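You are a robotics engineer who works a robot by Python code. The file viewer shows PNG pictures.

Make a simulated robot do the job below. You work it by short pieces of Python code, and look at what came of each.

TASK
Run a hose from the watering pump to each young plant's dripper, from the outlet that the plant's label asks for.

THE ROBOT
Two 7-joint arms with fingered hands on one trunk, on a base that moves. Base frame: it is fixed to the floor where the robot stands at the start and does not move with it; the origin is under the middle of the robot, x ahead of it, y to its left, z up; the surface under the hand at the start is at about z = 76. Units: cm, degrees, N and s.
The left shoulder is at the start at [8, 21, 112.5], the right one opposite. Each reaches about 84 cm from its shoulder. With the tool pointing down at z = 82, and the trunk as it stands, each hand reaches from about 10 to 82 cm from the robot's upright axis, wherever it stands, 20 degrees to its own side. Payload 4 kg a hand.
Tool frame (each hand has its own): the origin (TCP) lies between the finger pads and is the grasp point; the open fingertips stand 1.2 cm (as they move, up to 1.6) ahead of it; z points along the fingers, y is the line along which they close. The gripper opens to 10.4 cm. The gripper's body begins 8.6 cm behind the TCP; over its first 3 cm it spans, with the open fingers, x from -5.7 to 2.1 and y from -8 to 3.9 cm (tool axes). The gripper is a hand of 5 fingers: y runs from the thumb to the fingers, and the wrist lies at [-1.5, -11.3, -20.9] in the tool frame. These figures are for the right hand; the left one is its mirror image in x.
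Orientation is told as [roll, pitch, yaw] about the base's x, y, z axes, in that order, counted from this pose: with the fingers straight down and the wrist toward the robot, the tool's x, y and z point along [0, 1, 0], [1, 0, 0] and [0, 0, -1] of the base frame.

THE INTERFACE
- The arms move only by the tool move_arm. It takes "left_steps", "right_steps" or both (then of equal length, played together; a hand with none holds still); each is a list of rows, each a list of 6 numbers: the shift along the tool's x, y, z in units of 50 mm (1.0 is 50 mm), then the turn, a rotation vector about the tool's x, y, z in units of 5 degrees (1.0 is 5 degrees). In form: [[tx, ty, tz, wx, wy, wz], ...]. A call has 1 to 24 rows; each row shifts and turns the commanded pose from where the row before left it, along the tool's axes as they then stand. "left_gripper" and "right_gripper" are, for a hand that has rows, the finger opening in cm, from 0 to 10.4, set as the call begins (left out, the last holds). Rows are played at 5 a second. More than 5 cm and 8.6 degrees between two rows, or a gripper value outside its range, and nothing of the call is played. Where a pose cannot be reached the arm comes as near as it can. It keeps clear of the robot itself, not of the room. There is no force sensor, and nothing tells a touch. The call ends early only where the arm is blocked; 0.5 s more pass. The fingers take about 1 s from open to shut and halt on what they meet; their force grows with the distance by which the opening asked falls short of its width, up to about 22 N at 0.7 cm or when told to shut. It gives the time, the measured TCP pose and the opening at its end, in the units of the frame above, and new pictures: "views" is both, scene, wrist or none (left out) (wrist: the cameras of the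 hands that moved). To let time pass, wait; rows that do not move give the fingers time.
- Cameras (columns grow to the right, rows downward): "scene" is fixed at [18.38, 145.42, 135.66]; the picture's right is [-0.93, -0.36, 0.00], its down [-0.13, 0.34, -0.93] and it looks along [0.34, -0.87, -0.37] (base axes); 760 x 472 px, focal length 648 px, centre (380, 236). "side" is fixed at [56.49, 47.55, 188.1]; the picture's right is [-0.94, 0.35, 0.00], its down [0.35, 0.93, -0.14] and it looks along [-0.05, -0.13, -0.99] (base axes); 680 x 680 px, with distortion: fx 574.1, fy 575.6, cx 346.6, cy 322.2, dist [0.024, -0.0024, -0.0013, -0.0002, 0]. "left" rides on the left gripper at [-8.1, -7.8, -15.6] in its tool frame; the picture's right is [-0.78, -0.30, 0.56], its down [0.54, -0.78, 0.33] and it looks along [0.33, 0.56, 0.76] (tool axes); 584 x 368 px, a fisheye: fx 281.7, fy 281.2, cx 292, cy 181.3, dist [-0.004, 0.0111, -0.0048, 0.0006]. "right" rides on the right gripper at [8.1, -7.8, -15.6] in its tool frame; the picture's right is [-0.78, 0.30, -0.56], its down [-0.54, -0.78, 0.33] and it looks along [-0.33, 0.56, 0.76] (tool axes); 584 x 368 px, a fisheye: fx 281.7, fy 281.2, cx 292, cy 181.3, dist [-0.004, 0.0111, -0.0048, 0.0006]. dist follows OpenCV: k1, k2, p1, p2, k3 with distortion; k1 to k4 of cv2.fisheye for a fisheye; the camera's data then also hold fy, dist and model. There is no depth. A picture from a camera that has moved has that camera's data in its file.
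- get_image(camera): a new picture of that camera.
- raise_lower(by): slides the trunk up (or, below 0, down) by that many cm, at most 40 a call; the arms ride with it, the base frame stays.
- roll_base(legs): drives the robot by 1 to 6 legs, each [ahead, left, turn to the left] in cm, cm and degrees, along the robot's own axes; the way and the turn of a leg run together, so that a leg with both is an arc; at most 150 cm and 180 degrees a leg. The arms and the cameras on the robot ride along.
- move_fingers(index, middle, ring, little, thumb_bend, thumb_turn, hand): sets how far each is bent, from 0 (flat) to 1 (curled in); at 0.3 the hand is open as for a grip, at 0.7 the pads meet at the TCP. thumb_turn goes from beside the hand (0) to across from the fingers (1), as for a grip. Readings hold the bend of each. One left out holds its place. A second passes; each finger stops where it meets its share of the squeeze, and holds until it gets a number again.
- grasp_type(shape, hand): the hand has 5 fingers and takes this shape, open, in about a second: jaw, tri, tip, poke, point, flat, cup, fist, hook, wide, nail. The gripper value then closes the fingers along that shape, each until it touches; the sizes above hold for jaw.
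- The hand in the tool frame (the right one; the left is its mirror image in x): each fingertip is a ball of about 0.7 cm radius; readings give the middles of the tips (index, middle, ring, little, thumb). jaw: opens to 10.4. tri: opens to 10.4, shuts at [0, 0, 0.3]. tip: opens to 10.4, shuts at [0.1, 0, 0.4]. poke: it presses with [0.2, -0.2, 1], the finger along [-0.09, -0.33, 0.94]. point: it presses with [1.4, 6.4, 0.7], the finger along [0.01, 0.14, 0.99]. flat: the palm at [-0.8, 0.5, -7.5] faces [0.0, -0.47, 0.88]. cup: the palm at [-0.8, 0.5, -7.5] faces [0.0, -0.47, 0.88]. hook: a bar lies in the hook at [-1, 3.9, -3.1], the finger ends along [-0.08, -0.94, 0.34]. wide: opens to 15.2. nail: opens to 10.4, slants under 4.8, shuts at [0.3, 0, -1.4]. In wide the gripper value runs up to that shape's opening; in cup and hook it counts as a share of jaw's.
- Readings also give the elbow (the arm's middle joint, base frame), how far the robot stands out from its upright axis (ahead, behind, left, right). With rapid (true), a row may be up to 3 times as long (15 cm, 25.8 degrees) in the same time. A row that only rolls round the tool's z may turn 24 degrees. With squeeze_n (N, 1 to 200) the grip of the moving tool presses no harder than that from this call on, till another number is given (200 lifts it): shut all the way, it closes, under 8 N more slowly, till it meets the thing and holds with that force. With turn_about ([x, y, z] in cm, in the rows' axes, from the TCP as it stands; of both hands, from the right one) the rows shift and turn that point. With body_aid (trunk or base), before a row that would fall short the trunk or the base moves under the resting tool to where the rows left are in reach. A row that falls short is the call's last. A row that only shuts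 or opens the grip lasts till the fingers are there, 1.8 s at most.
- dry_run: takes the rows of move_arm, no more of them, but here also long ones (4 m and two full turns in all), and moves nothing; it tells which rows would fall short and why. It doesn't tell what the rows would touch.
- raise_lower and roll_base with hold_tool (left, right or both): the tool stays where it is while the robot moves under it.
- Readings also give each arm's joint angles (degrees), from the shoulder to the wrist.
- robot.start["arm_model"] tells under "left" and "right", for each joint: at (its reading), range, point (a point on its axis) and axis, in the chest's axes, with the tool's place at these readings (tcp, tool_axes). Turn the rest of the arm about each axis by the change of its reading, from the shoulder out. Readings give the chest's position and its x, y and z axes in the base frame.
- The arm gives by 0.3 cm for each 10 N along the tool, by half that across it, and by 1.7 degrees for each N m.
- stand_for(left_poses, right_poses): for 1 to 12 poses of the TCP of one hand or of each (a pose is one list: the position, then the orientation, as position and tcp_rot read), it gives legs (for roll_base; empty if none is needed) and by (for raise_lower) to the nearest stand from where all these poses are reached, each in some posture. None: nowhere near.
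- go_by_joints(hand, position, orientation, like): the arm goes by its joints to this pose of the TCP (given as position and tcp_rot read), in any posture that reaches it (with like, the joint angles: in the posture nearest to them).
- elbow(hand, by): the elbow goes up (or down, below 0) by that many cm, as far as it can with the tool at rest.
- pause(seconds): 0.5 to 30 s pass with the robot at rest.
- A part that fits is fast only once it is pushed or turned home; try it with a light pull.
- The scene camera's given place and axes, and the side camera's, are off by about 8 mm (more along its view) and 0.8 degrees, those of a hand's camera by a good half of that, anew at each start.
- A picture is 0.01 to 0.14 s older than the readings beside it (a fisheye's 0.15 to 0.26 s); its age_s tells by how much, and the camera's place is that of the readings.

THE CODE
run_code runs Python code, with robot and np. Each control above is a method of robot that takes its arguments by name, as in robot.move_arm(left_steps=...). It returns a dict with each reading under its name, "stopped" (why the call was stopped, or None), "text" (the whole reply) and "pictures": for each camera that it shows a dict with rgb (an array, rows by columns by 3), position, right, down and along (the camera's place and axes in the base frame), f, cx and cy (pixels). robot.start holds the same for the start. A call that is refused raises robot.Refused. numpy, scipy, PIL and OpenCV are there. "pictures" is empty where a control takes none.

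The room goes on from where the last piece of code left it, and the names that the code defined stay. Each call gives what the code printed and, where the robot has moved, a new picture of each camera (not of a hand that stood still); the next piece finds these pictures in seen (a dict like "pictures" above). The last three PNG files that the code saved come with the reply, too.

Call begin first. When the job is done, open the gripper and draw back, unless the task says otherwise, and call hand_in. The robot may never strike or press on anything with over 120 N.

Request:
begin()

```text
The code runs in /workdir/runs/start0.
t: 0.0
left_position: [36.59, 47.09, 103.31]
left_tcp_rot: [-0.1, 0.1, 0.1]
left_finger_gap: 10.4
left_shape: jaw
left_bend: [0.3, 0.3, 0.3, 0.3, 0.3, 0.97]
left_fingertips: [[-0.52, 5.78, 0.33], [1.11, 5.89, 0.33], [2.79, 6.03, 0.0], [4.28, 5.66, -1.89], [-0.02, -5.88, 0.18]]
left_joint angles: [79.6, 63.4, -26.0, 102.6, 65.8, -115.4, -7.5]
left_elbow: [11.59, 47.16, 97.68]
right_position: [57.19, 5.89, 109.78]
right_tcp_rot: [0.0, 0.1, -0.1]
right_finger_gap: 10.34
right_shape: jaw
right_bend: [0.3, 0.3, 0.3, 0.3, 0.3, 0.97]
right_fingertips: [[0.6, 5.69, 0.28], [-1.11, 5.88, 0.4], [-2.79, 5.89, 0.03], [-4.33, 5.67, -1.95], [-0.02, -5.93, 0.17]]
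right_joint angles: [-20.7, 83.1, -23.6, 63.8, 5.9, -112.4, 34.7]
right_elbow: [35.77, -11.01, 107.25]
trunk travel left (down, up): [-50.0, 34.0]
robot x, y, heading: [0.23, 0.29, -0.0]
stands out: [64.8, 27.0, 53.8, 29.1]
chest position: [0.33, 0.26, 112.46]
chest axes: [[1.0, 0.0, -0.0025], [0.0, 1.0, -0.0018], [0.0025, 0.0018, 1.0]]
at 0 s; pictures: scene, right, left, side
```

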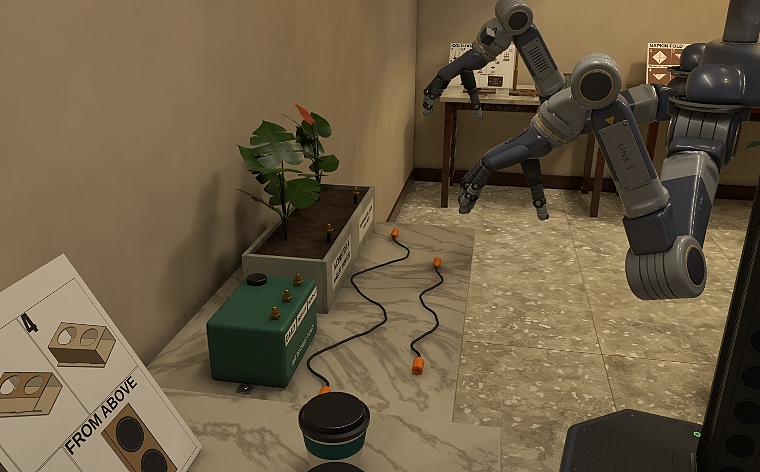

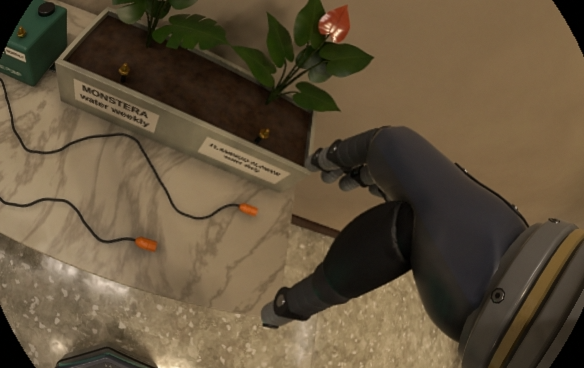

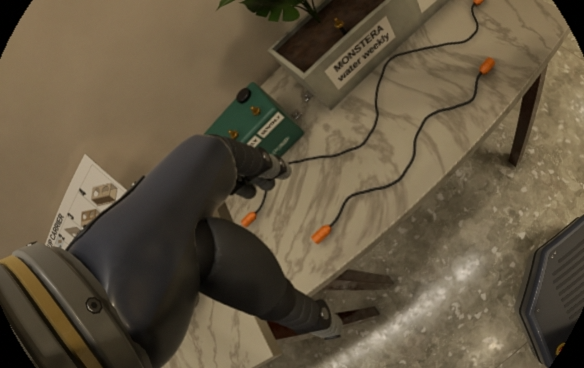

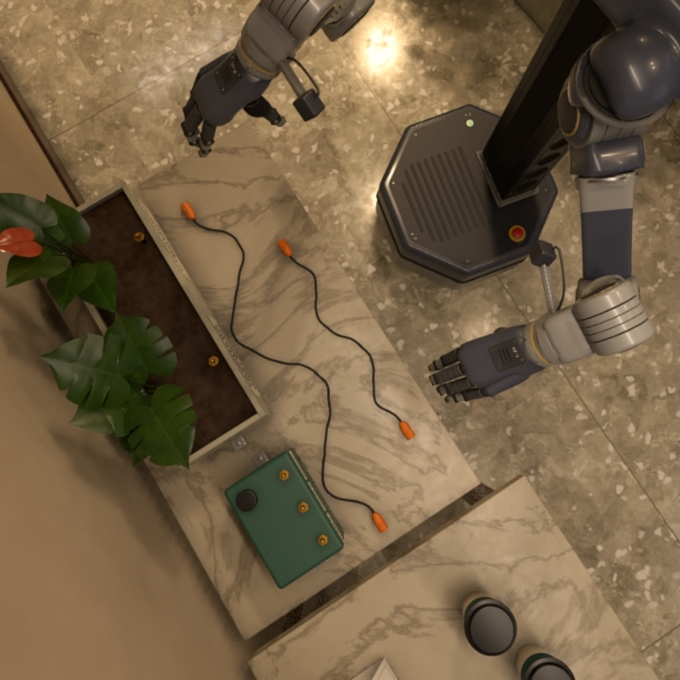

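```python
from PIL import Image
import cv2
P = robot.start['pictures']
for k,v in P.items():
    print(k, {a:(b if a!='rgb' else b.shape) for a,b in v.items()})
def crop(p, box, s, name):
    im = Image.fromarray(p['rgb']).crop(box)
    im = im.resize((int(im.width*s), int(im.height*s)), Image.LANCZOS)
    im.save(name)
crop(P['scene'],(190,170,460,420),4,'a.png')
crop(P['side'],(100,170,460,600),2.5,'b.png')
crop(P['right'],(0,0,340,270),3.2,'c.png')
print(robot.start['arm_model'])
print([k for k in robot.start])
```

```text
scene {'position': array([ 18.38, 145.42, 135.66]), 'right': array([-0.9319, -0.3626,  0.    ]), 'down': array([-0.1334,  0.3428, -0.9299]), 'along': array([ 0.3372, -0.8666, -0.3678]), 'f': 648.4, 'cx': 380.0, 'cy': 236.0, 'age_s': 0.031, 'rgb': (472, 760, 3)}
right {'position': array([ 49.52,  13.93, 125.4 ]), 'right': array([ 0.2982, -0.7756,  0.5563]), 'down': array([-0.7769, -0.5358, -0.3307]), 'along': array([ 0.5546, -0.3335, -0.7623]), 'f': 281.7, 'cx': 292.0, 'cy': 181.3, 'fy': 281.2, 'dist': array([-0.004 ,  0.0111, -0.0048,  0.0006]), 'model': 'fisheye', 'age_s': 0.163, 'rgb': (368, 584, 3)}
left {'position': array([ 28.87,  38.74, 118.81]), 'right': array([-0.2992, -0.7759, -0.5553]), 'down': array([-0.7763,  0.5364, -0.3313]), 'along': array([ 0.5549,  0.3319, -0.7629]), 'f': 281.7, 'cx': 292.0, 'cy': 181.3, 'fy': 281.2, 'dist': array([-0.004 ,  0.0111, -0.0048,  0.0006]), 'model': 'fisheye', 'age_s': 0.181, 'rgb': (368, 584, 3)}
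side {'position': array([ 56.49,  47.55, 188.1 ]), 'right': array([-0.9372,  0.3489,  0.    ]), 'down': array([ 0.3454,  0.9277, -0.1415]), 'along': array([-0.0494, -0.1326, -0.9899]), 'f': 574.1, 'cx': 346.6, 'cy': 322.2, 'fy': 575.6, 'dist': array([ 0.024 , -0.0024, -0.0013, -0.0002,  0.    ]), 'model': 'radial', 'age_s': 0.021, 'rgb': (680, 680, 3)}
{'left': {'at': [79.62, 63.41, -26.03, 102.61, 65.84, -115.37, -7.47], 'range': [[-107.0, 107.0], [-66.0, 124.0], [-147.0, 147.0], [2.0, 147.0], [-164.0, 164.0], [-115.0, 115.0], [-172.0, 172.0]], 'point': [[7.71, 20.79, 7.07], [7.72, 20.8, 0.07], [9.18, 28.72, -3.95], [11.59, 46.58, -14.91], [15.42, 45.83, -5.92], [24.69, 48.19, 12.1], [28.92, 48.2, 6.52]], 'axis': [[-0.0025, -0.0018, 1.0], [0.9836, -0.1802, 0.0021], [-0.1623, -0.8804, 0.4457], [0.8494, -0.3544, -0.3909], [-0.4546, -0.1154, -0.8832], [0.1031, -0.9917, 0.0765], [-0.6046, -0.0015, 0.7965]], 'slides': [False, False, False, False, False, False, False], 'tcp': [36.11, 46.73, -8.79], 'tool_axes': [[0.0004, 1.0, 0.0022], [1.0, -0.0004, 0.0035], [0.0035, 0.0022, -1.0]]}, 'right': {'at': [-20.72, 83.08, -23.58, 63.78, 5.88, -112.43, 34.69], 'range': [[-107.0, 107.0], [-66.0, 124.0], [-147.0, 147.0], [2.0, 147.0], [-164.0, 164.0], [-115.0, 115.0], [-172.0, 172.0]], 'point': [[7.71, -21.21, 6.99], [7.72, -21.2, -0.01], [16.08, -18.04, -1.07], [35.67, -11.48, -5.36], [37.56, -6.71, 3.0], [45.19, 3.99, 18.6], [49.43, 4.0, 13.03]], 'axis': [[0.0025, 0.0018, -1.0], [0.3538, -0.9353, -0.0008], [0.9288, 0.3514, -0.1176], [0.3684, -0.8409, 0.3965], [0.3741, 0.5245, 0.7648], [0.4536, -0.8228, 0.3424], [0.6049, 0.0022, -0.7963]], 'slides': [False, False, False, False, False, False, False], 'tcp': [56.62, 5.54, -2.27], 'tool_axes': [[-0.0005, 1.0, 0.0023], [1.0, 0.0005, 0.0039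], [0.0039, 0.0023, -1.0]]}}
['stopped', 'text', 't', 'left_position', 'left_tcp_rot', 'left_finger_gap', 'left_shape', 'left_bend', 'left_fingertips', 'left_joint angles', 'left_elbow', 'right_position', 'right_tcp_rot', 'right_finger_gap', 'right_shape', 'right_bend', 'right_fingertips', 'right_joint angles', 'right_elbow', 'trunk travel left (down, up)', 'robot x, y, heading', 'stands out', 'chest position', 'chest axes', 'pictures', 'arm_model']
at 0 s; pictures: a.png, b.png, c.png
```

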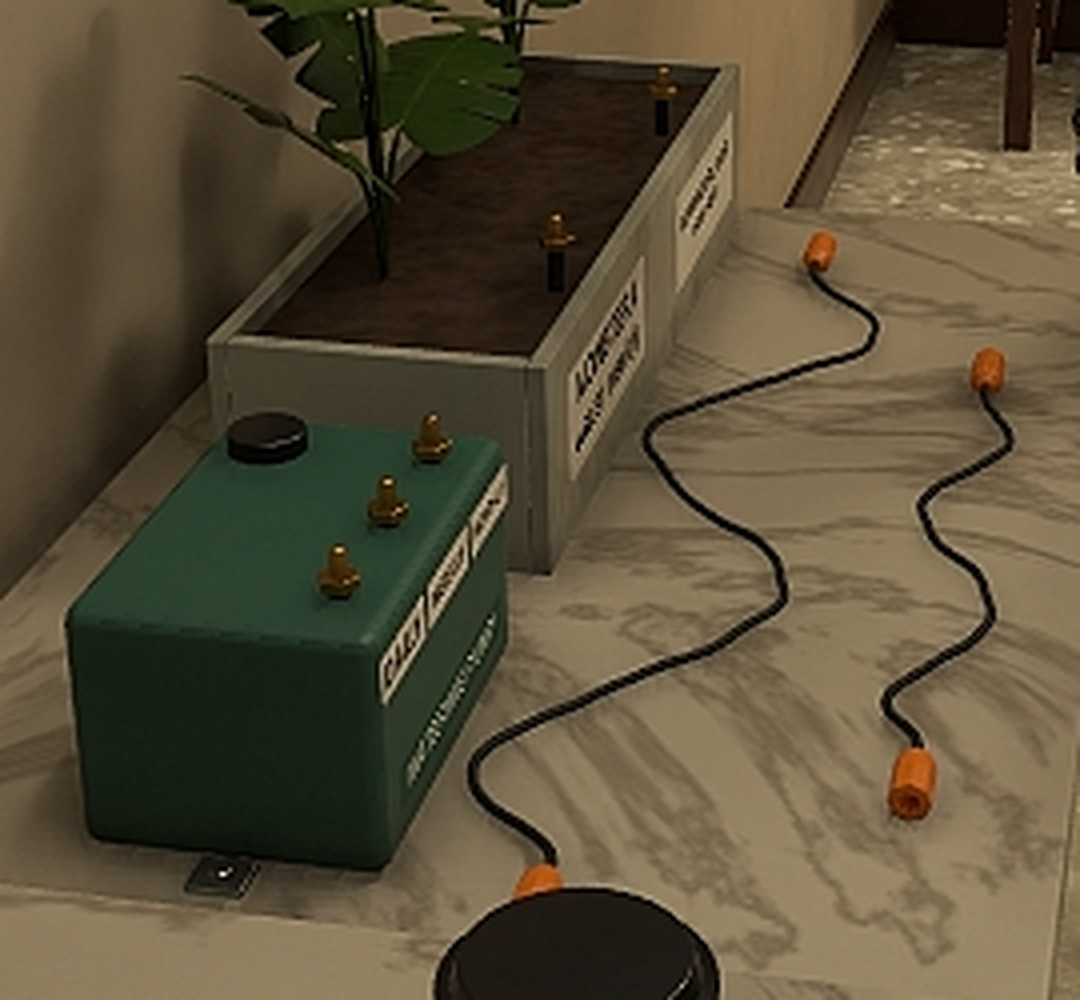

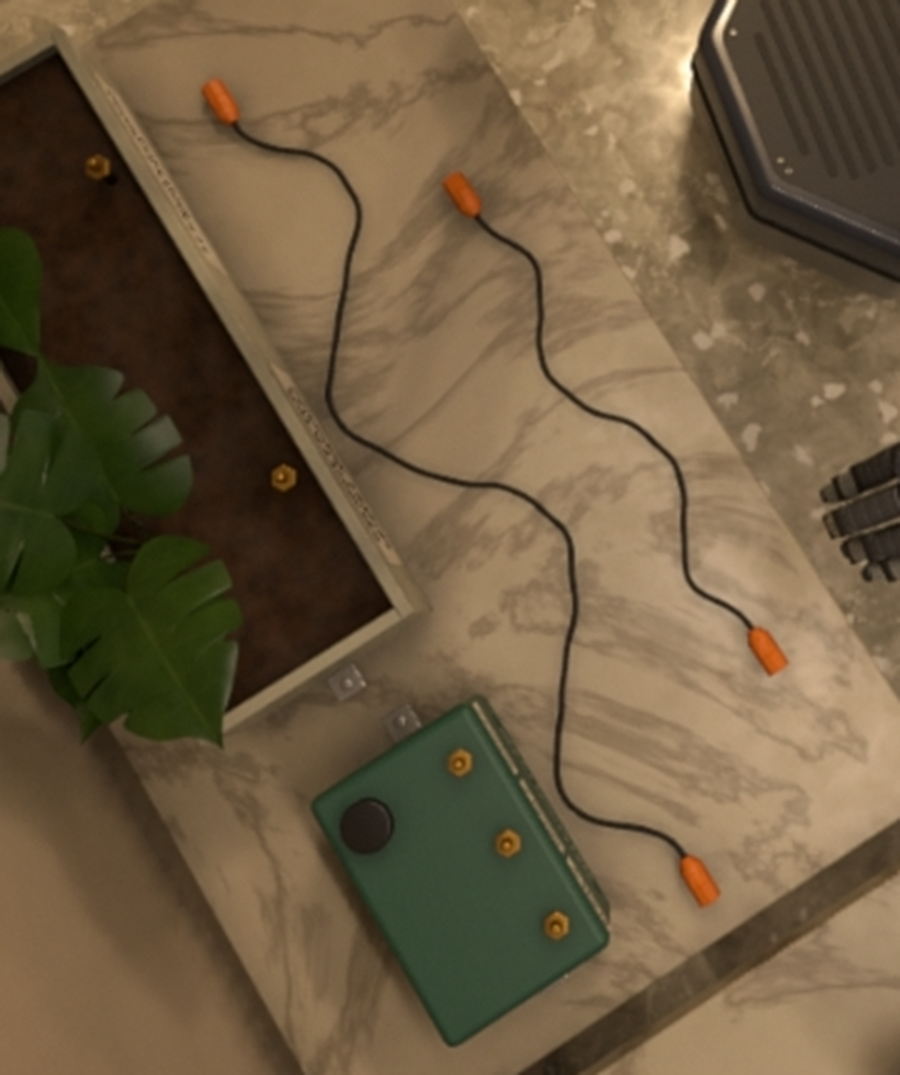

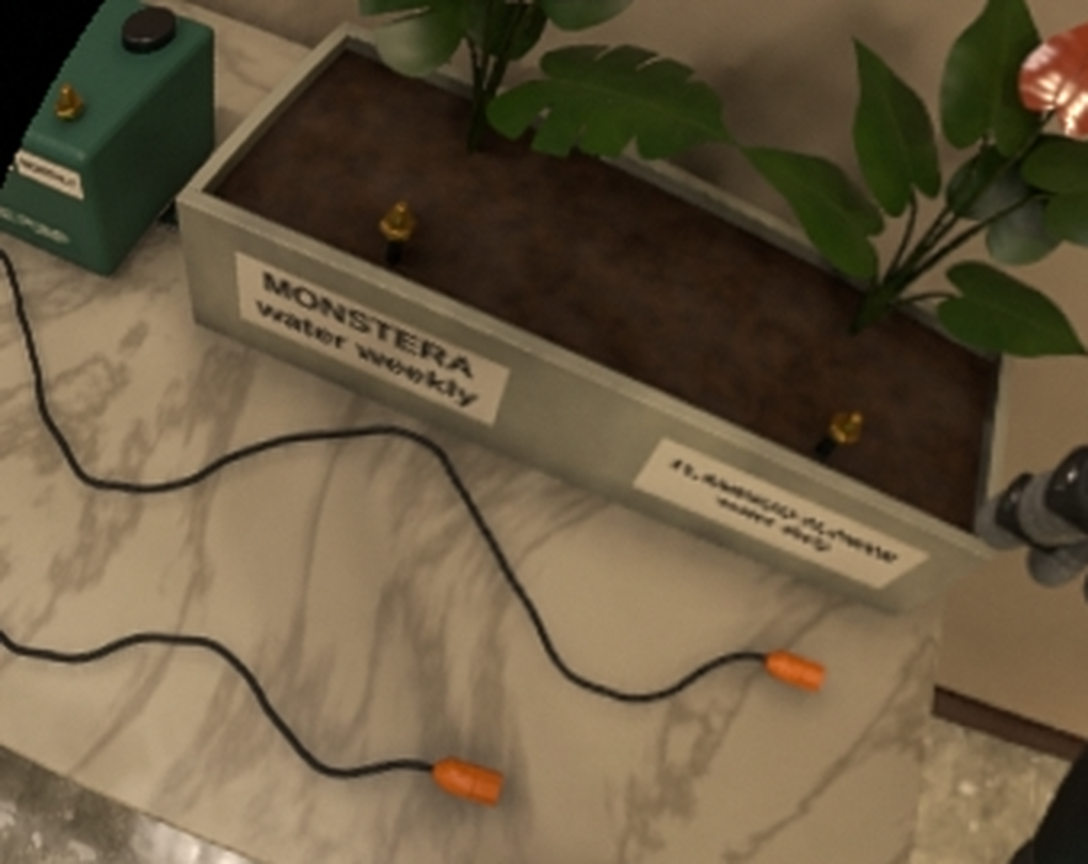

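```python
from scipy.spatial.transform import Rotation as Rot
np.set_printoptions(precision=2, suppress=True, linewidth=160)
def ray(p,u,v):
    fx=p['f']; fy=p.get('fy',fx)
    K=np.array([[fx,0,p['cx']],[0,fy,p['cy']],[0,0,1.]])
    pt=np.array([[[u,v]]],float)
    m=p.get('model')
    if m=='fisheye':
        x,y=(u-p['cx'])/fx,(v-p['cy'])/fy
        td=np.hypot(x,y); th=td; k=p['dist']
        for i in range(20):
            th=td/(1+k[0]*th**2+k[1]*th**4+k[2]*th**6+k[3]*th**8)
        c=np.array([np.sin(th)*x/max(td,1e-9),np.sin(th)*y/max(td,1e-9),np.cos(th)])
    elif m=='radial':
        q=cv2.undistortPoints(pt,K,np.array(p['dist']))[0,0]; c=np.array([q[0],q[1],1])
    else:
        c=np.array([(u-p['cx'])/fx,(v-p['cy'])/fy,1])
    d=c[0]*p['right']+c[1]*p['down']+c[2]*p['along']
    return np.array(p['position'],float), d/np.linalg.norm(d)
def proj(p,X):
    X=np.array(X,float)-p['position']
    c=np.array([X@p['right'],X@p['down'],X@p['along']])
    fx=p['f']; fy=p.get('fy',fx); m=p.get('model')
    if m=='fisheye':
        r=np.hypot(c[0],c[1]); th=np.arctan2(r,c[2]); k=p['dist']
        td=th*(1+k[0]*th**2+k[1]*th**4+k[2]*th**6+k[3]*th**8)
        return np.array([p['cx']+fx*td*c[0]/max(r,1e-9), p['cy']+fy*td*c[1]/max(r,1e-9)])
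    x,y=c[0]/c[2],c[1]/c[2]
    if m=='radial':
        k1,k2,p1,p2,k3=p['dist']; r2=x*x+y*y; s=1+k1*r2+k2*r2*r2+k3*r2**3
        x,y=x*s+2*p1*x*y+p2*(r2+2*x*x), y*s+p1*(r2+2*y*y)+2*p2*x*y
    return np.array([p['cx']+fx*x,p['cy']+fy*y])
def tri(obs):
    A=np.zeros((3,3));b=np.zeros(3);rs=[]
    for p,u,v in obs:
        o,d=ray(p,u,v); M=np.eye(3)-np.outer(d,d); A+=M;b+=M@o; rs.append((o,d))
    X=np.linalg.solve(A,b)
    return X,[round(float(np.linalg.norm(np.cross(X-o,d))),2) for o,d in rs]
def onz(p,u,v,z):
    o,d=ray(p,u,v); return o+d*(z-o[2])/d[2]
sc,sd,cr,cl=P['scene'],P['side'],P['right'],P['left']
def a2(u,v): return (190+u/4-.5,170+v/4-.5)
def b2(u,v): return (100+u/2.5-.5,170+v/2.5-.5)
def c2(u,v): return (u/3.2-.5,v/3.2-.5)
print('daily',tri([(sc,*a2(338,582)),(sd,*b2(556,925))]))
print('weekly',tri([(sc,*a2(387,512)),(sd,*b2(508,843)),(cl,233,134)]))
print('monthly',tri([(sc,*a2(431,447)),(sd,*b2(459,763)),(cr,*c2(68,108)),(cl,255,111)]))
print('monst',tri([(sc,*a2(556,240)),(sd,*b2(283,477)),(cr,*c2(398,228)),(cl,338,23)]))
print('flam',tri([(sc,*a2(662,92)),(sd,*b2(97,167)),(cr,*c2(845,430))]))
print('L_R',tri([(sc,*a2(820,250)),(sd,*b2(220,102)),(cr,*c2(795,671))]))
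print('S_R',tri([(sc,*a2(988,370)),(sd,*b2(462,194)),(cr,*c2(468,781)),(cl,487,66)]))
print('S_L',tri([(sc,*a2(912,780)),(sd,*b2(767,651)),(cl,321,234)]))
print('L_L',tri([(sd,*b2(700,880)),(cl,249,218)]))
crop(P['left'],(190,0,440,260),4,'a.png')
```

```text
daily (array([67.68, 66.95, 86.29]), [0.68, 0.68])
weekly (array([69.06, 60.75, 86.72]), [1.01, 0.51, 0.63])
monthly (array([70.43, 54.57, 86.74]), [1.13, 0.52, 0.31, 0.44])
monst (array([75.29, 31.79, 87.82]), [1.29, 0.64, 0.56, 0.46])
flam (array([80.66,  6.05, 87.6 ]), [1.52, 0.64, 1.07])
L_R (array([72.72, -0.77, 75.47]), [1.41, 0.67, 0.97])
S_R (array([56.93, 13.2 , 75.15]), [1.05, 0.61, 0.67, 0.37])
S_L (array([47.03, 56.  , 75.43]), [0.61, 0.37, 0.26])
L_L (array([58.35, 69.87, 76.08]), [0.15, 0.15])
at 0 s; pictures: a.png
```

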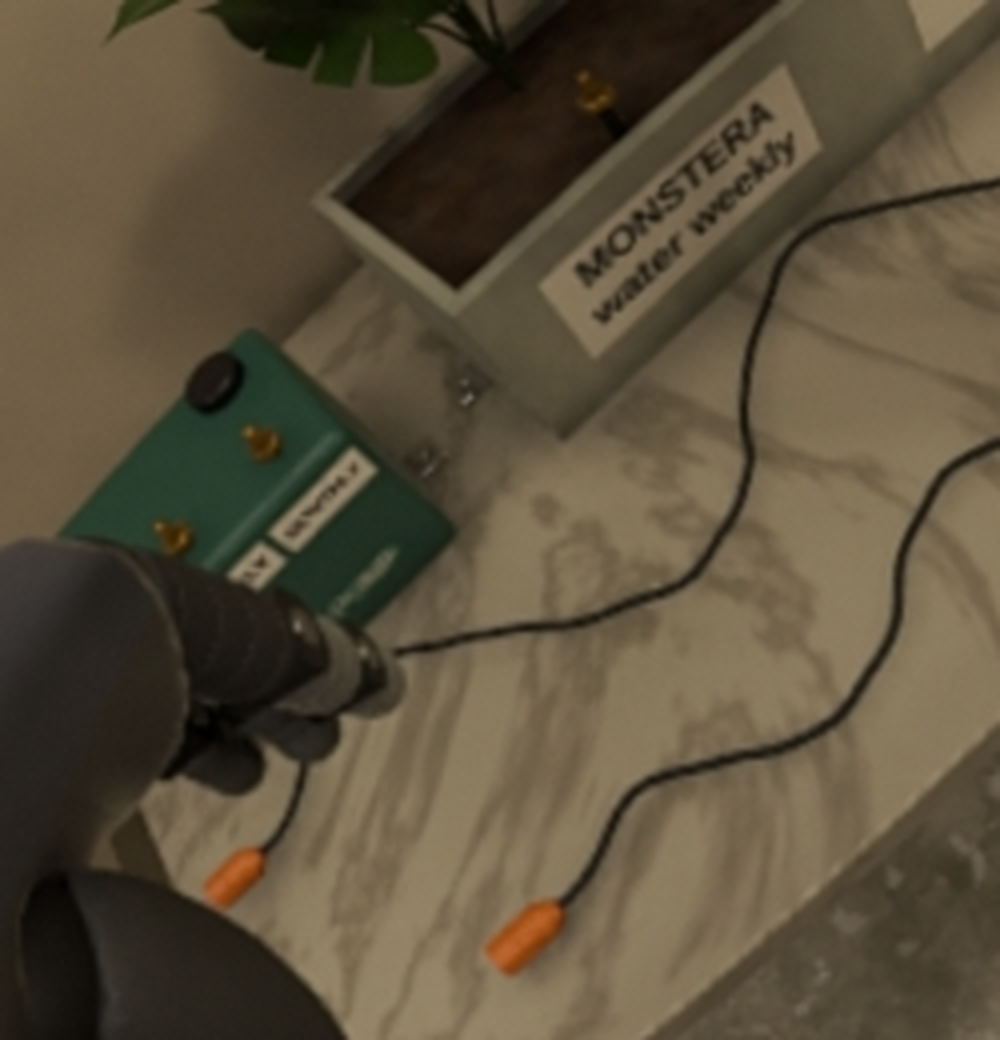

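```python
R0=np.array([[0,1,0],[1,0,0],[0,0,-1.]]).T
def rpy2R(a): return Rot.from_euler('xyz',a,degrees=True).as_matrix()@R0
def R2rpy(R): return Rot.from_matrix(R@R0.T).as_euler('xyz',degrees=True)
ST=dict(robot.start)
def upd(r):
    for k,v in r.items():
        if k not in('pictures','text'): ST[k]=v
    return r
def pose(h): return np.array(ST[h+'_position'],float), rpy2R(ST[h+'_tcp_rot'])
AM=robot.start['arm_model']
def fk(h,q,allpts=False):
    m=AM[h]; R=np.eye(3); t=np.zeros(3); pts=[]; axs=[]
    for i in range(7):
        a=np.array(m['axis'][i]); a/=np.linalg.norm(a); p=np.array(m['point'][i])
        pts.append(R@p+t); axs.append(R@a)
        Ri=Rot.from_rotvec(a*np.radians(q[i]-m['at'][i])).as_matrix()
        t=R@(p-Ri@p)+t; R=R@Ri
    X=R@np.array(m['tcp'])+t; Rt=R@np.array(m['tool_axes']).T
    return (X,Rt,np.array(pts),np.array(axs)) if allpts else (X,Rt)
ang=np.radians(12.3); U=np.array([np.cos(ang),np.sin(ang),0]); V=np.array([-np.sin(ang),np.cos(ang),0]); Z=np.array([0,0,1.])
def uv(X): return np.array([X@U,X@V,X[2]])
def W(u,v,z): return u*U+v*V+z*Z
for nm,px in dict(e1=(265,150),e2=(480,483),back=(245,638),c=(138,187),t2=(524,477)).items():
    print(nm,uv(onz(sd,*px,75.5)))
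for nm,px in dict(pl_fr=(123,181),pl_fl=(265,413),pl_bl=(190,460),pu_fr=(290,450),pu_fl=(343,545),pu_bl=(281,588),pu_br=(225,491)).items():
    print(nm,uv(onz(sd,*px,86)))
r=upd(robot.grasp_type(shape='tri',hand='right')); print(r['text'])
r=upd(robot.move_arm(right_steps=[[0]*6]*5,right_gripper=2.0)); print(r['text'])
import inspect
print([m for m in dir(robot) if not m.startswith('_')])
```

```text
e1 [ 51.44 -18.3   75.5 ]
e2 [51.94 60.52 75.5 ]
back [103.67  59.79  75.5 ]
c [ 77.41 -25.45  75.5 ]
t2 [44.27 64.11 75.5 ]
pl_fr [ 78.03 -22.35  86.  ]
pl_fl [78.17 27.92 86.  ]
pl_bl [93.27 27.73 86.  ]
pu_fr [77.83 35.68 86.  ]
pu_fl [78.56 53.91 86.  ]
pu_bl [91.01 54.04 86.  ]
pu_br [90.85 35.47 86.  ]
t: 0.9
left_position: [36.54, 47.11, 103.32]
left_tcp_rot: [-0.1, 0.1, 0.1]
left_finger_gap: 10.4
left_shape: jaw
left_bend: [0.3, 0.3, 0.3, 0.3, 0.3, 0.97]
left_fingertips: [[-0.52, 5.78, 0.33], [1.11, 5.89, 0.33], [2.79, 6.03, 0.0], [4.28, 5.66, -1.89], [-0.02, -5.88, 0.18]]
left_joint angles: [79.6, 63.4, -26.0, 102.5, 65.9, -115.5, -7.5]
left_elbow: [11.59, 47.16, 97.68]
right_position: [57.15, 5.84, 109.82]
right_tcp_rot: [0.0, 0.1, -0.1]
right_finger_gap: 10.22
right_shape: tri
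right_bend: [0.31, 0.3, 0.92, 0.92, 0.3, 0.97]
right_fingertips: [[0.8, 5.74, 0.24], [-0.92, 5.95, 0.43], [-2.56, -0.78, -4.97], [-3.5, -1.0, -5.5], [-0.02, -5.93, 0.17]]
right_joint angles: [-20.7, 83.1, -23.6, 63.8, 5.9, -112.6, 34.6]
right_elbow: [35.77, -11.01, 107.25]
trunk travel left (down, up): [-50.0, 34.0]
robot x, y, heading: [0.23, 0.29, -0.0]
stands out: [64.7, 27.0, 53.8, 29.1]
chest position: [0.32, 0.26, 112.46]
chest axes: [[1.0, 0.0, -0.0024], [0.0, 1.0, -0.0018], [0.0024, 0.0018, 1.0]]
t: 3.9
left_position: [36.55, 47.11, 103.32]
left_tcp_rot: [-0.1, 0.1, 0.1]
left_finger_gap: 10.4
left_shape: jaw
left_bend: [0.3, 0.3, 0.3, 0.3, 0.3, 0.97]
left_fingertips: [[-0.52, 5.78, 0.33], [1.11, 5.89, 0.33], [2.79, 6.03, 0.0], [4.28, 5.66, -1.89], [-0.02, -5.88, 0.18]]
left_joint angles: [79.6, 63.4, -26.0, 102.5, 65.9, -115.5, -7.5]
left_elbow: [11.59, 47.16, 97.68]
right_position: [56.95, 5.83, 109.95]
right_tcp_rot: [0.0, 0.1, -0.1]
right_finger_gap: 2.02
right_shape: tri
right_bend: [0.62, 0.62, 0.95, 0.96, 0.62, 1.0]
right_fingertips: [[0.86, 1.68, 0.41], [-0.9, 1.72, 0.35], [-2.42, -0.68, -5.5], [-3.69, -0.86, -6.17], [-0.07, -1.83, 0.26]]
right_joint angles: [-20.6, 83.0, -23.6, 64.2, 5.9, -112.8, 34.6]
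right_elbow: [35.83, -11.47, 106.95]
right joints allow a turn about the tool's z of: [10.0, -110.0]
trunk travel left (down, up): [-50.0, 34.0]
robot x, y, heading: [0.23, 0.29, -0.0]
stands out: [62.6, 27.0, 53.8, 29.1]
chest position: [0.32, 0.26, 112.46]
chest axes: [[1.0, 0.0, -0.0024], [0.0, 1.0, -0.0018], [0.0024, 0.0018, 1.0]]
['Refused', 'start']
at 4 s; pictures: scene, right, side
```

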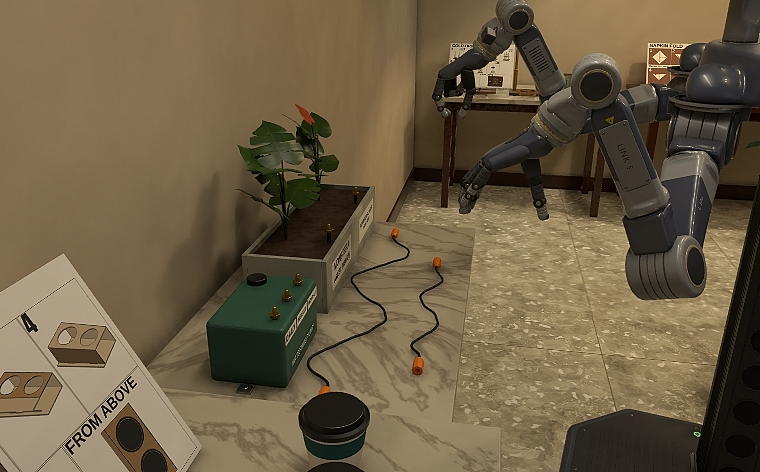

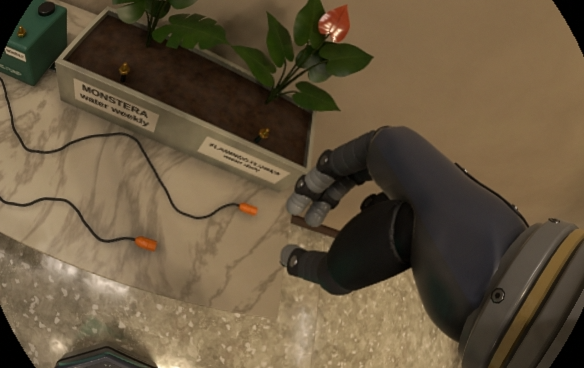

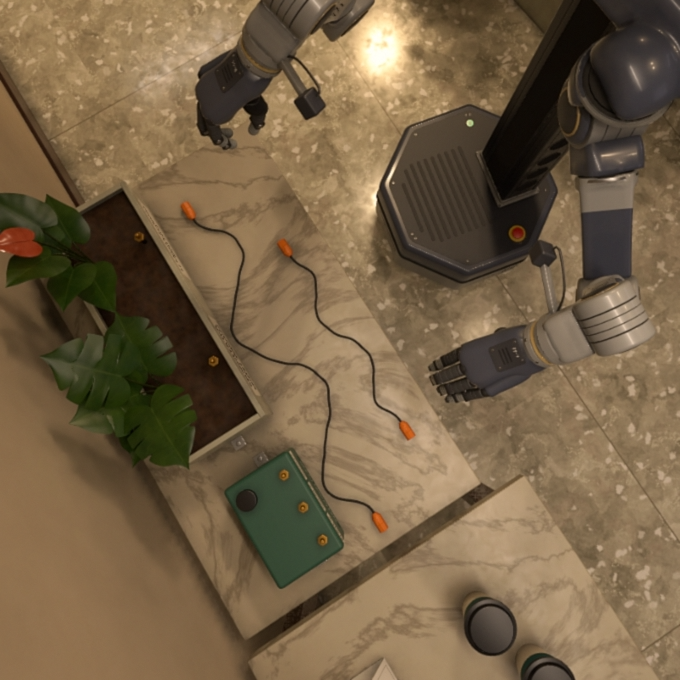

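```python
from scipy.optimize import least_squares
def Rz(d): return Rot.from_euler('z',d,degrees=True).as_matrix()
def ik(h,X,R,q0,w=0.002):
    rg=np.array(AM[h]['range']); mid=rg.mean(1); half=(rg[:,1]-rg[:,0])/2
    def f(q):
        x,r=fk(h,q)
        return np.r_[x-X, 20*Rot.from_matrix(r@R.T).as_rotvec(), 0.05*((q-mid)/half)**3]
    s=least_squares(f,np.clip(q0,rg[:,0]+1,rg[:,1]-1),bounds=(rg[:,0],rg[:,1]),max_nfev=60)
    return s.x,np.linalg.norm(s.fun[:6])
def tochest(X,R,bu,bv,hd,cz):
    B=W(bu,bv,cz); Rb=Rz(hd)
    return Rb.T@(X-B),Rb.T@R
def Rplug(h,phi):
    z=Rz(phi)@U; x=Z if h=='right' else -Z
    return np.array([x,np.cross(z,x),z]).T
def Rpick(phi): return Rz(12.3+phi)@R0
import time
t0=time.time()
for bu,cz in((18,112.5),(18,122),(12,112.5)):
    print('bu',bu,'cz',cz)
    for h,nm,X,R in [('right','pS',W(58.4,.8,76.5),Rpick(0)),('right','pL',W(71,-16,76.5),Rpick(0)),
                 ('right','monst0',W(80.3,15,90),Rplug('right',0)),('right','monst30',W(80.3,15,90),Rplug('right',35)),
                 ('right','flam0',W(80.3,-11.3,90),Rplug('right',0)),('right','flam30',W(80.3,-11.3,90),Rplug('right',35))]:
        Xc,Rc=tochest(X,R,bu,20,12.3,cz)
        q,e=ik(h,Xc,Rc,np.array([-30,40,0,80,0,0,0.]))
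        pts=fk(h,q,True)[2]
        print(nm,q.round(0),round(e,2),'elbow',pts[3]+[bu,20,cz])
print(time.time()-t0)
```

```text
bu 18 cz 112.5
pS [-10.  -6.   8. 121.  -1. -78.   2.] 0.0 elbow [20.78 -1.73 82.83]
pL [  9.  26.  23.  88.   9. -80. -32.] 0.0 elbow [37.15 -2.15 84.69]
monst0 [-54.  32.  26.  61.  77.  68.  -1.] 0.0 elbow [33.54 11.14 86.21]
monst30 [-41.  12.  21.  85. 103.  23. -19.] 0.0 elbow [28.83  2.43 82.8 ]
flam0 [-36.  15.  42.  86.  91.  32. -13.] 0.0 elbow [30.01  3.53 83.1 ]
flam30 [  7.  12.  19.  86.  70. -25.  17.] 0.0 elbow [30.16 -1.   82.75]
bu 18 cz 122
pS [ -9. -13.   6. 107.  -1. -57.   3.] 0.0 elbow [17.33 -2.24 93.13]
pL [  9.  20.  23.  76.  13. -63. -36.] 0.0 elbow [34.37 -1.79 93.2 ]
monst0 [-51.  33.  27.  41.  68.  71.  19.] 0.0 elbow [34.61 11.04 96.  ]
monst30 [-33.  11.  12.  68.  64.  26.  26.] 0.0 elbow [28.88  1.4  92.2 ]
flam0 [-32.  13.  39.  68.  64.  34.  20.] 0.0 elbow [29.7   2.77 92.45]
flam30 [ 24.  11.  -2.  68. 117. -23. -29.] 0.0 elbow [29.05 -2.66 92.14]
bu 12 cz 112.5
pS [-24.   7.  25. 110.  -2. -79.  -2.] 0.0 elbow [20.98  0.28 82.48]
pL [  8.  35.  22.  73.   5. -74. -30.] 0.0 elbow [35.63 -2.72 87.02]
monst0 [-52.  46.  43.  45.  56.  60.   8.] 0.0 elbow [31.32 15.73 90.51]
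monst30 [-51.  28.  48.  72.  85.   8. -16.] 0.0 elbow [26.84  9.84 85.44]
flam0 [-31.  29.  46.  71.  74.  25.  -5.] 0.0 elbow [30.26  6.91 85.52]
flam30 [ 20.  22.  -2.  73.  74. -17.  17.] 0.0 elbow [28.52 -4.45 83.92]
4.29935359954834
at 4 s; pictures: none, as the robot has not moved
```

```python
def interp(X0,Ra,X1,Rb,ds,da):
    w=Rot.from_matrix(Ra.T@Rb).as_rotvec()
    n=int(max(1,np.ceil(np.linalg.norm(X1-X0)/ds),np.ceil(np.degrees(np.linalg.norm(w))/da)))
    return [(X0+(X1-X0)*k/n, Ra@Rot.from_rotvec(w*k/n).as_matrix()) for k in range(1,n+1)]
def mkrows(h,wps,ds=3,da=6,start=None):
    X,R=start or pose(h); rows=[]
    for X1,R1 in wps:
        X1=np.array(X1,float)
        for x,r in interp(X,R,X1,R1,ds,da):
            rows.append(list(R.T@(x-X)/5)+list(np.degrees(Rot.from_matrix(R.T@r).as_rotvec())/5)); X,R=x,r
    return [[float(a) for a in r] for r in rows]
def show(h):
    X,R=pose(h)
    print(h,'uvz',uv(X),'rpy',ST[h+'_tcp_rot'],'gap',ST[h+'_finger_gap'],'q',ST[h+'_joint angles'],'elb',uv(np.array(ST[h+'_elbow'])),'t',ST['t'])
def play(h,rows,grip=None,**kw):
    for i in range(0,len(rows),24):
        a={h+'_steps':rows[i:i+24]}
        if grip is not None and i==0: a[h+'_gripper']=grip
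        r=upd(robot.move_arm(**a,**kw))
        if r['stopped']: print('STOPPED',r['stopped']); print(r['text']); return r
    return r
def go(h,wps,ds=3,da=6,grip=None,quiet=False,**kw):
    r=play(h,mkrows(h,wps,ds,da),grip,**kw)
    X,R=pose(h)
    if not quiet:
        show(h); print('   err',uv(X-wps[-1][0]),np.degrees(Rot.from_matrix(R@wps[-1][1].T).as_rotvec()))
    return r
def dry(h,wps,ds=400,da=40):
    rows=mkrows(h,wps,ds,da)
    r=robot.dry_run(**{h+'_steps':rows}); print(r['text'][:900]); return r
r=upd(robot.raise_lower(by=7)); 
X,R=pose('right'); go('right',[(np.array([45,-10,112.]),R)])
r=upd(robot.roll_base(legs=[[11.2,22.6,12.3]])); print(r['text'])
```

```text
right uvz [ 41.92 -19.38 112.05] rpy [0.1, 0.0, -0.1] gap 2.02 q [31.6, 89.7, -58.5, 112.6, 63.4, -109.4, 67.5] elb [ 23.74 -44.45 119.04] t 7.4
   err [ 0.09 -0.02  0.05] [ 0.1 -0.1 -0. ]
t: 9.7
left_position: [34.45, 77.31, 110.29]
left_tcp_rot: [-0.2, 0.1, 12.3]
left_finger_gap: 10.4
left_shape: jaw
left_bend: [0.3, 0.3, 0.3, 0.3, 0.3, 0.97]
left_fingertips: [[-0.52, 5.78, 0.33], [1.11, 5.89, 0.33], [2.79, 6.03, 0.0], [4.28, 5.66, -1.89], [-0.02, -5.88, 0.18]]
left_joint angles: [80.0, 62.3, -26.6, 102.8, 65.3, -114.7, -8.1]
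left_elbow: [10.04, 71.33, 104.59]
right_position: [54.78, 23.32, 111.97]
right_tcp_rot: [-0.1, 0.1, 12.3]
right_finger_gap: 2.02
right_shape: tri
right_bend: [0.62, 0.62, 0.95, 0.96, 0.62, 1.0]
right_fingertips: [[0.86, 1.68, 0.41], [-0.9, 1.72, 0.35], [-2.42, -0.68, -5.5], [-3.69, -0.86, -6.17], [-0.07, -1.83, 0.26]]
right_joint angles: [31.4, 89.7, -58.5, 112.5, 63.4, -109.5, 67.6]
right_elbow: [48.46, -6.85, 118.94]
trunk travel left (down, up): [-57.6, 26.4]
robot x, y, heading: [8.57, 23.26, 12.1]
stands out: [50.7, 27.0, 53.6, 45.1]
chest position: [8.96, 23.59, 120.05]
chest axes: [[0.9771, 0.2126, -0.0027], [-0.2126, 0.9771, -0.0021], [0.0021, 0.0027, 1.0]]
at 10 s; pictures: scene, right, left, side
```

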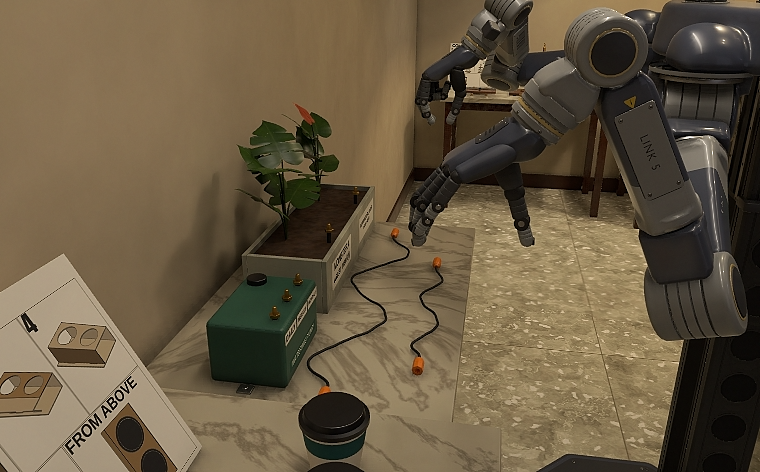

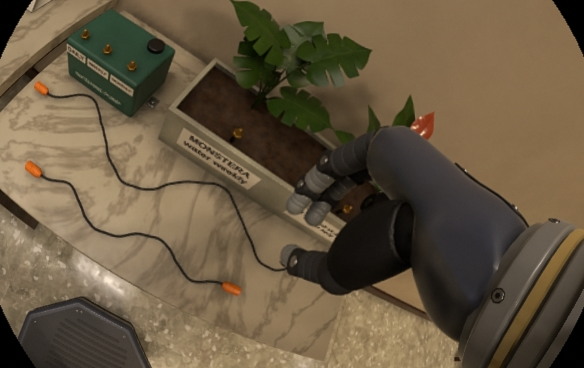

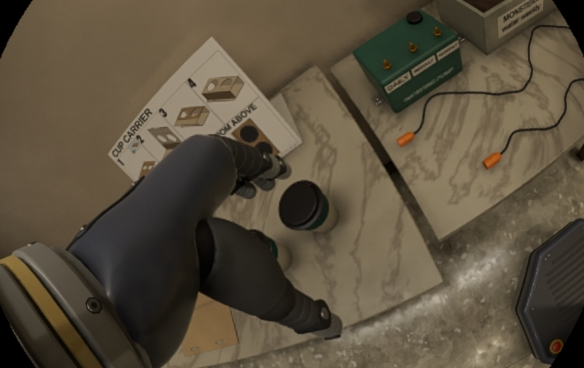

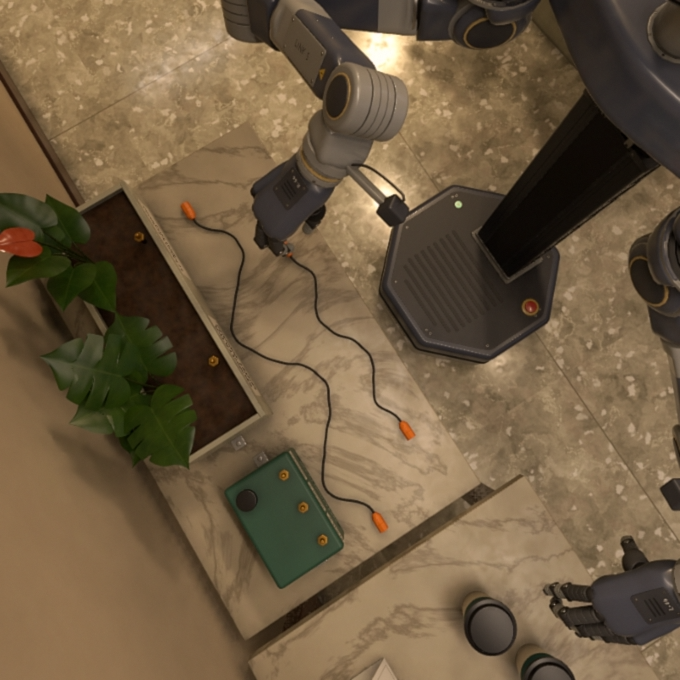

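```python
VIEWS=[]
def pic(c):
    r=robot.get_image(camera=c); upd(r)
    p=r['pictures'][c]; p['cam']=c
    if c in('left','right'): p['tcp']=pose(c)
    return p
def Rax(a,d): return Rot.from_rotvec(np.array(a,float)*np.radians(d)).as_matrix()
r=robot.get_image(camera='right'); print(r.keys()); 
VIEWS.append(pic('right')); VIEWS.append(pic('left'))
for X,R in [(W(60,12,98),Rpick(25)),(W(62,-4,93),Rpick(0)),(W(64,-14,90),Rax(V,-15)@Rpick(20))]:
    go('right',[(X,R)]); VIEWS.append(pic('right'))
for i in(2,3,4): crop(VIEWS[i],(0,0,584,368),2,'abc'[i-2]+'.png')
```

```text
dict_keys(['stopped', 'text', 'taken', 'pictures'])
right uvz [60.07 11.83 98.12] rpy [0.0, 0.0, 37.1] gap 2.02 q [44.7, 74.1, -79.9, 114.4, 54.9, -77.3, 41.3] elb [ 40.54 -21.55 110.4 ] t 11.2
   err [ 0.07 -0.17  0.12] [ 0.   0.  -0.2]
right uvz [61.93 -4.07 92.99] rpy [0.0, -0.2, 12.4] gap 2.02 q [68.8, 67.1, -87.2, 112.7, 45.0, -72.9, 42.6] elb [ 29.11 -26.65 107.52] t 13.0
   err [-0.07 -0.07 -0.01] [ 0.04 -0.2   0.1 ]
right uvz [ 64.03 -13.77  89.99] rpy [-5.2, -14.0, 33.2] gap 2.02 q [89.1, 66.9, -96.6, 100.1, 69.9, -36.7, -11.2] elb [ 19.73 -27.87 107.82] t 14.7
   err [ 0.03  0.23 -0.01] [-0.01  0.08  0.26]
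at 15 s; pictures: scene, right, side, a.png, b.png, c.png
```

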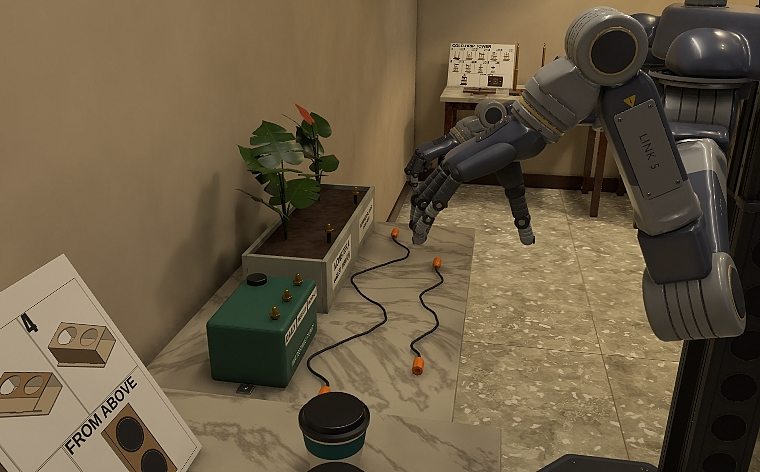

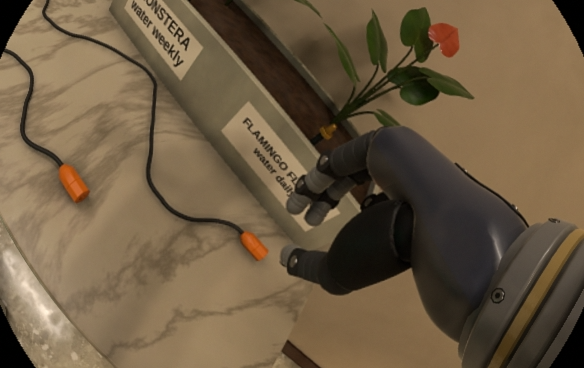

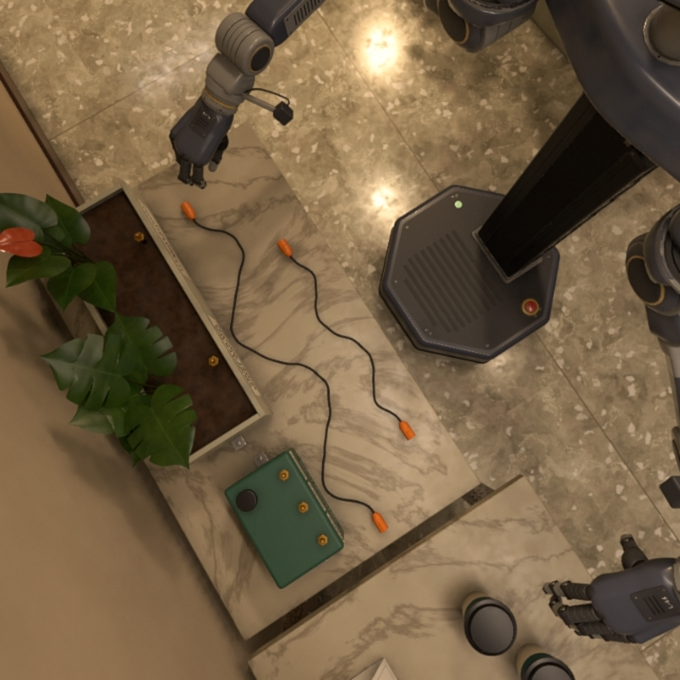

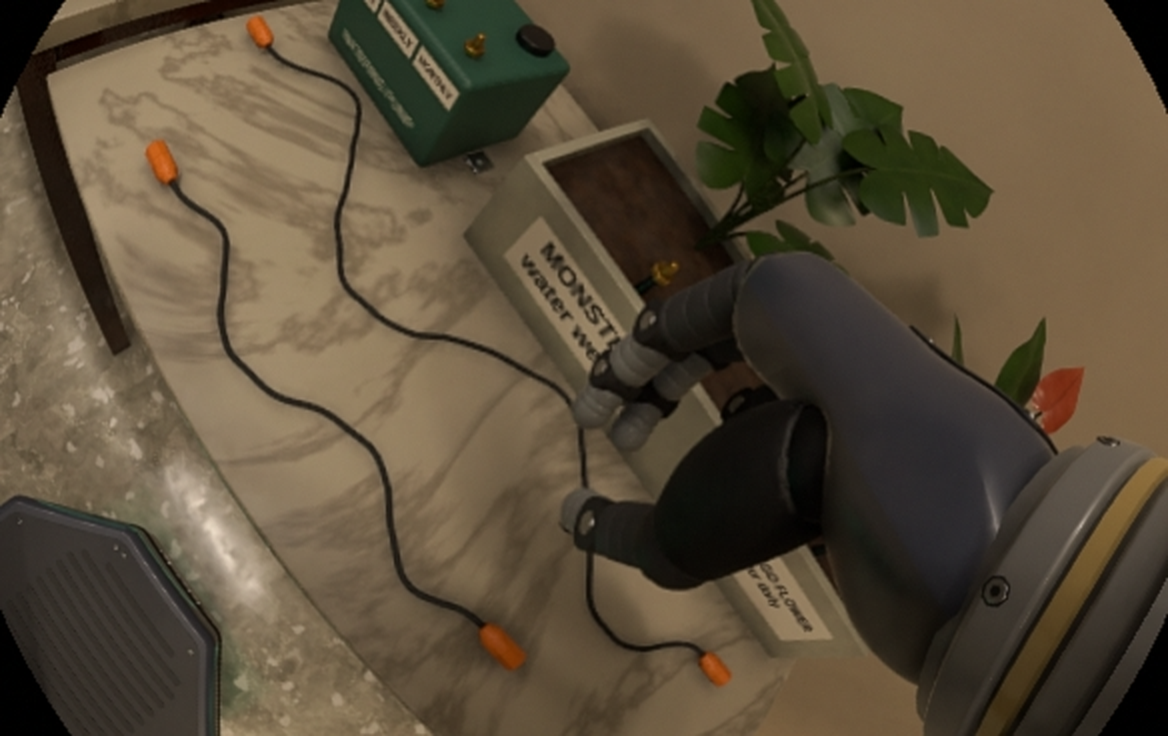

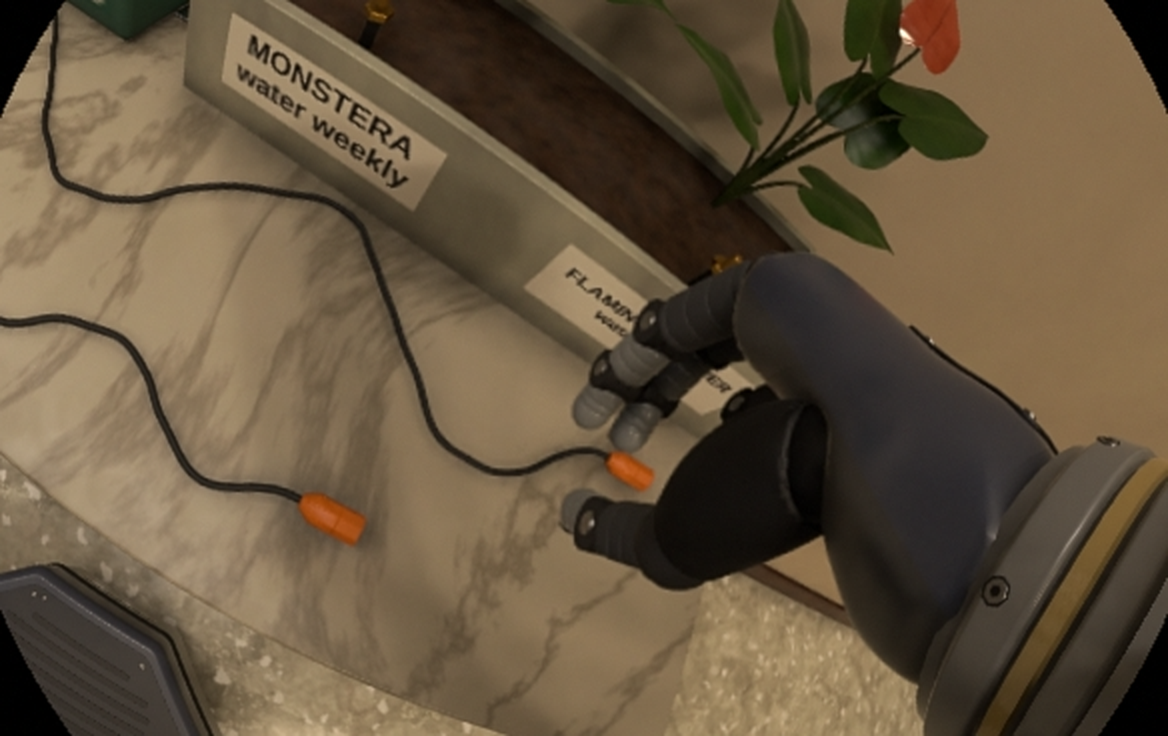

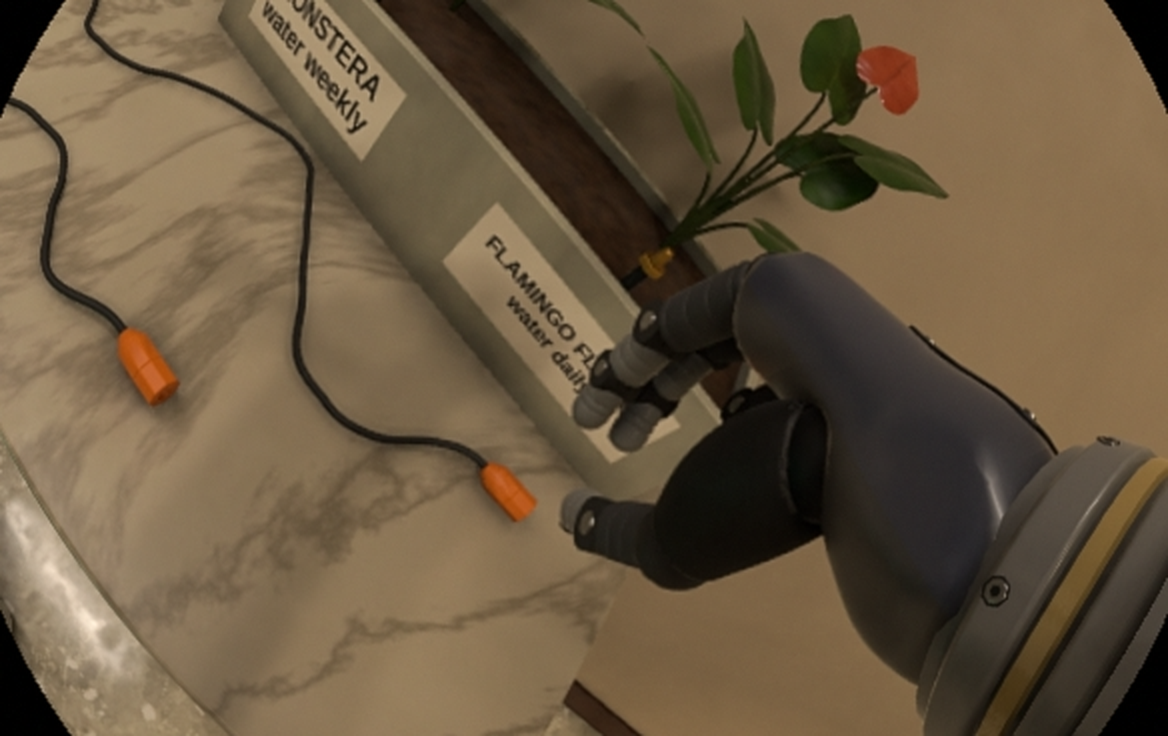

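```python
r=upd(robot.grasp_type(shape='tri',hand='left'))
n0=len(VIEWS)
for X,R in [(W(58,55,102),Rpick(-15)),(W(62,56,94),Rax(V,-15)@Rpick(0)),(W(60,42,90),Rpick(-25)),(W(60,30,98),Rax(U,20)@Rpick(-10))]:
    go('left',[(X,R)],grip=2.0); VIEWS.append(pic('left'))
for i in(0,1,2): crop(VIEWS[n0+i],(0,0,584,368),2,'abc'[i]+'.png')
```

```text
left uvz [ 57.87  54.95 102.12] rpy [0.1, 0.3, -2.5] gap 1.92 q [75.3, 58.3, -53.2, 109.9, 65.1, -94.3, -0.4] elb [ 26.2   66.41 102.47] t 17.7
   err [-0.13 -0.05  0.12] [0.11 0.3  0.2 ]
left uvz [61.96 56.07 93.94] rpy [-0.1, -15.3, 12.3] gap 1.92 q [85.2, 32.1, -65.2, 113.1, 37.7, -70.1, -2.9] elb [20.93 57.1  93.98] t 19.1
   err [-0.04  0.07 -0.06] [-0.03 -0.31 -0.03]
left uvz [59.89 41.95 89.94] rpy [0.2, 0.6, -12.8] gap 1.92 q [66.6, 39.4, -72.1, 111.2, 43.5, -81.0, -1.0] elb [26.78 59.95 95.99] t 20.6
   err [-0.11 -0.05 -0.06] [ 0.33  0.54 -0.1 ]
left uvz [60.25 29.86 98.16] rpy [19.2, 2.9, 2.9] gap 1.92 q [19.0, 59.8, -67.0, 109.2, 22.5, -114.1, 41.4] elb [ 45.05  51.87 104.14] t 22.0
   err [ 0.25 -0.14  0.16] [-0.49 -0.53  0.04]
at 22 s; pictures: scene, left, side, a.png, b.png, c.png
```

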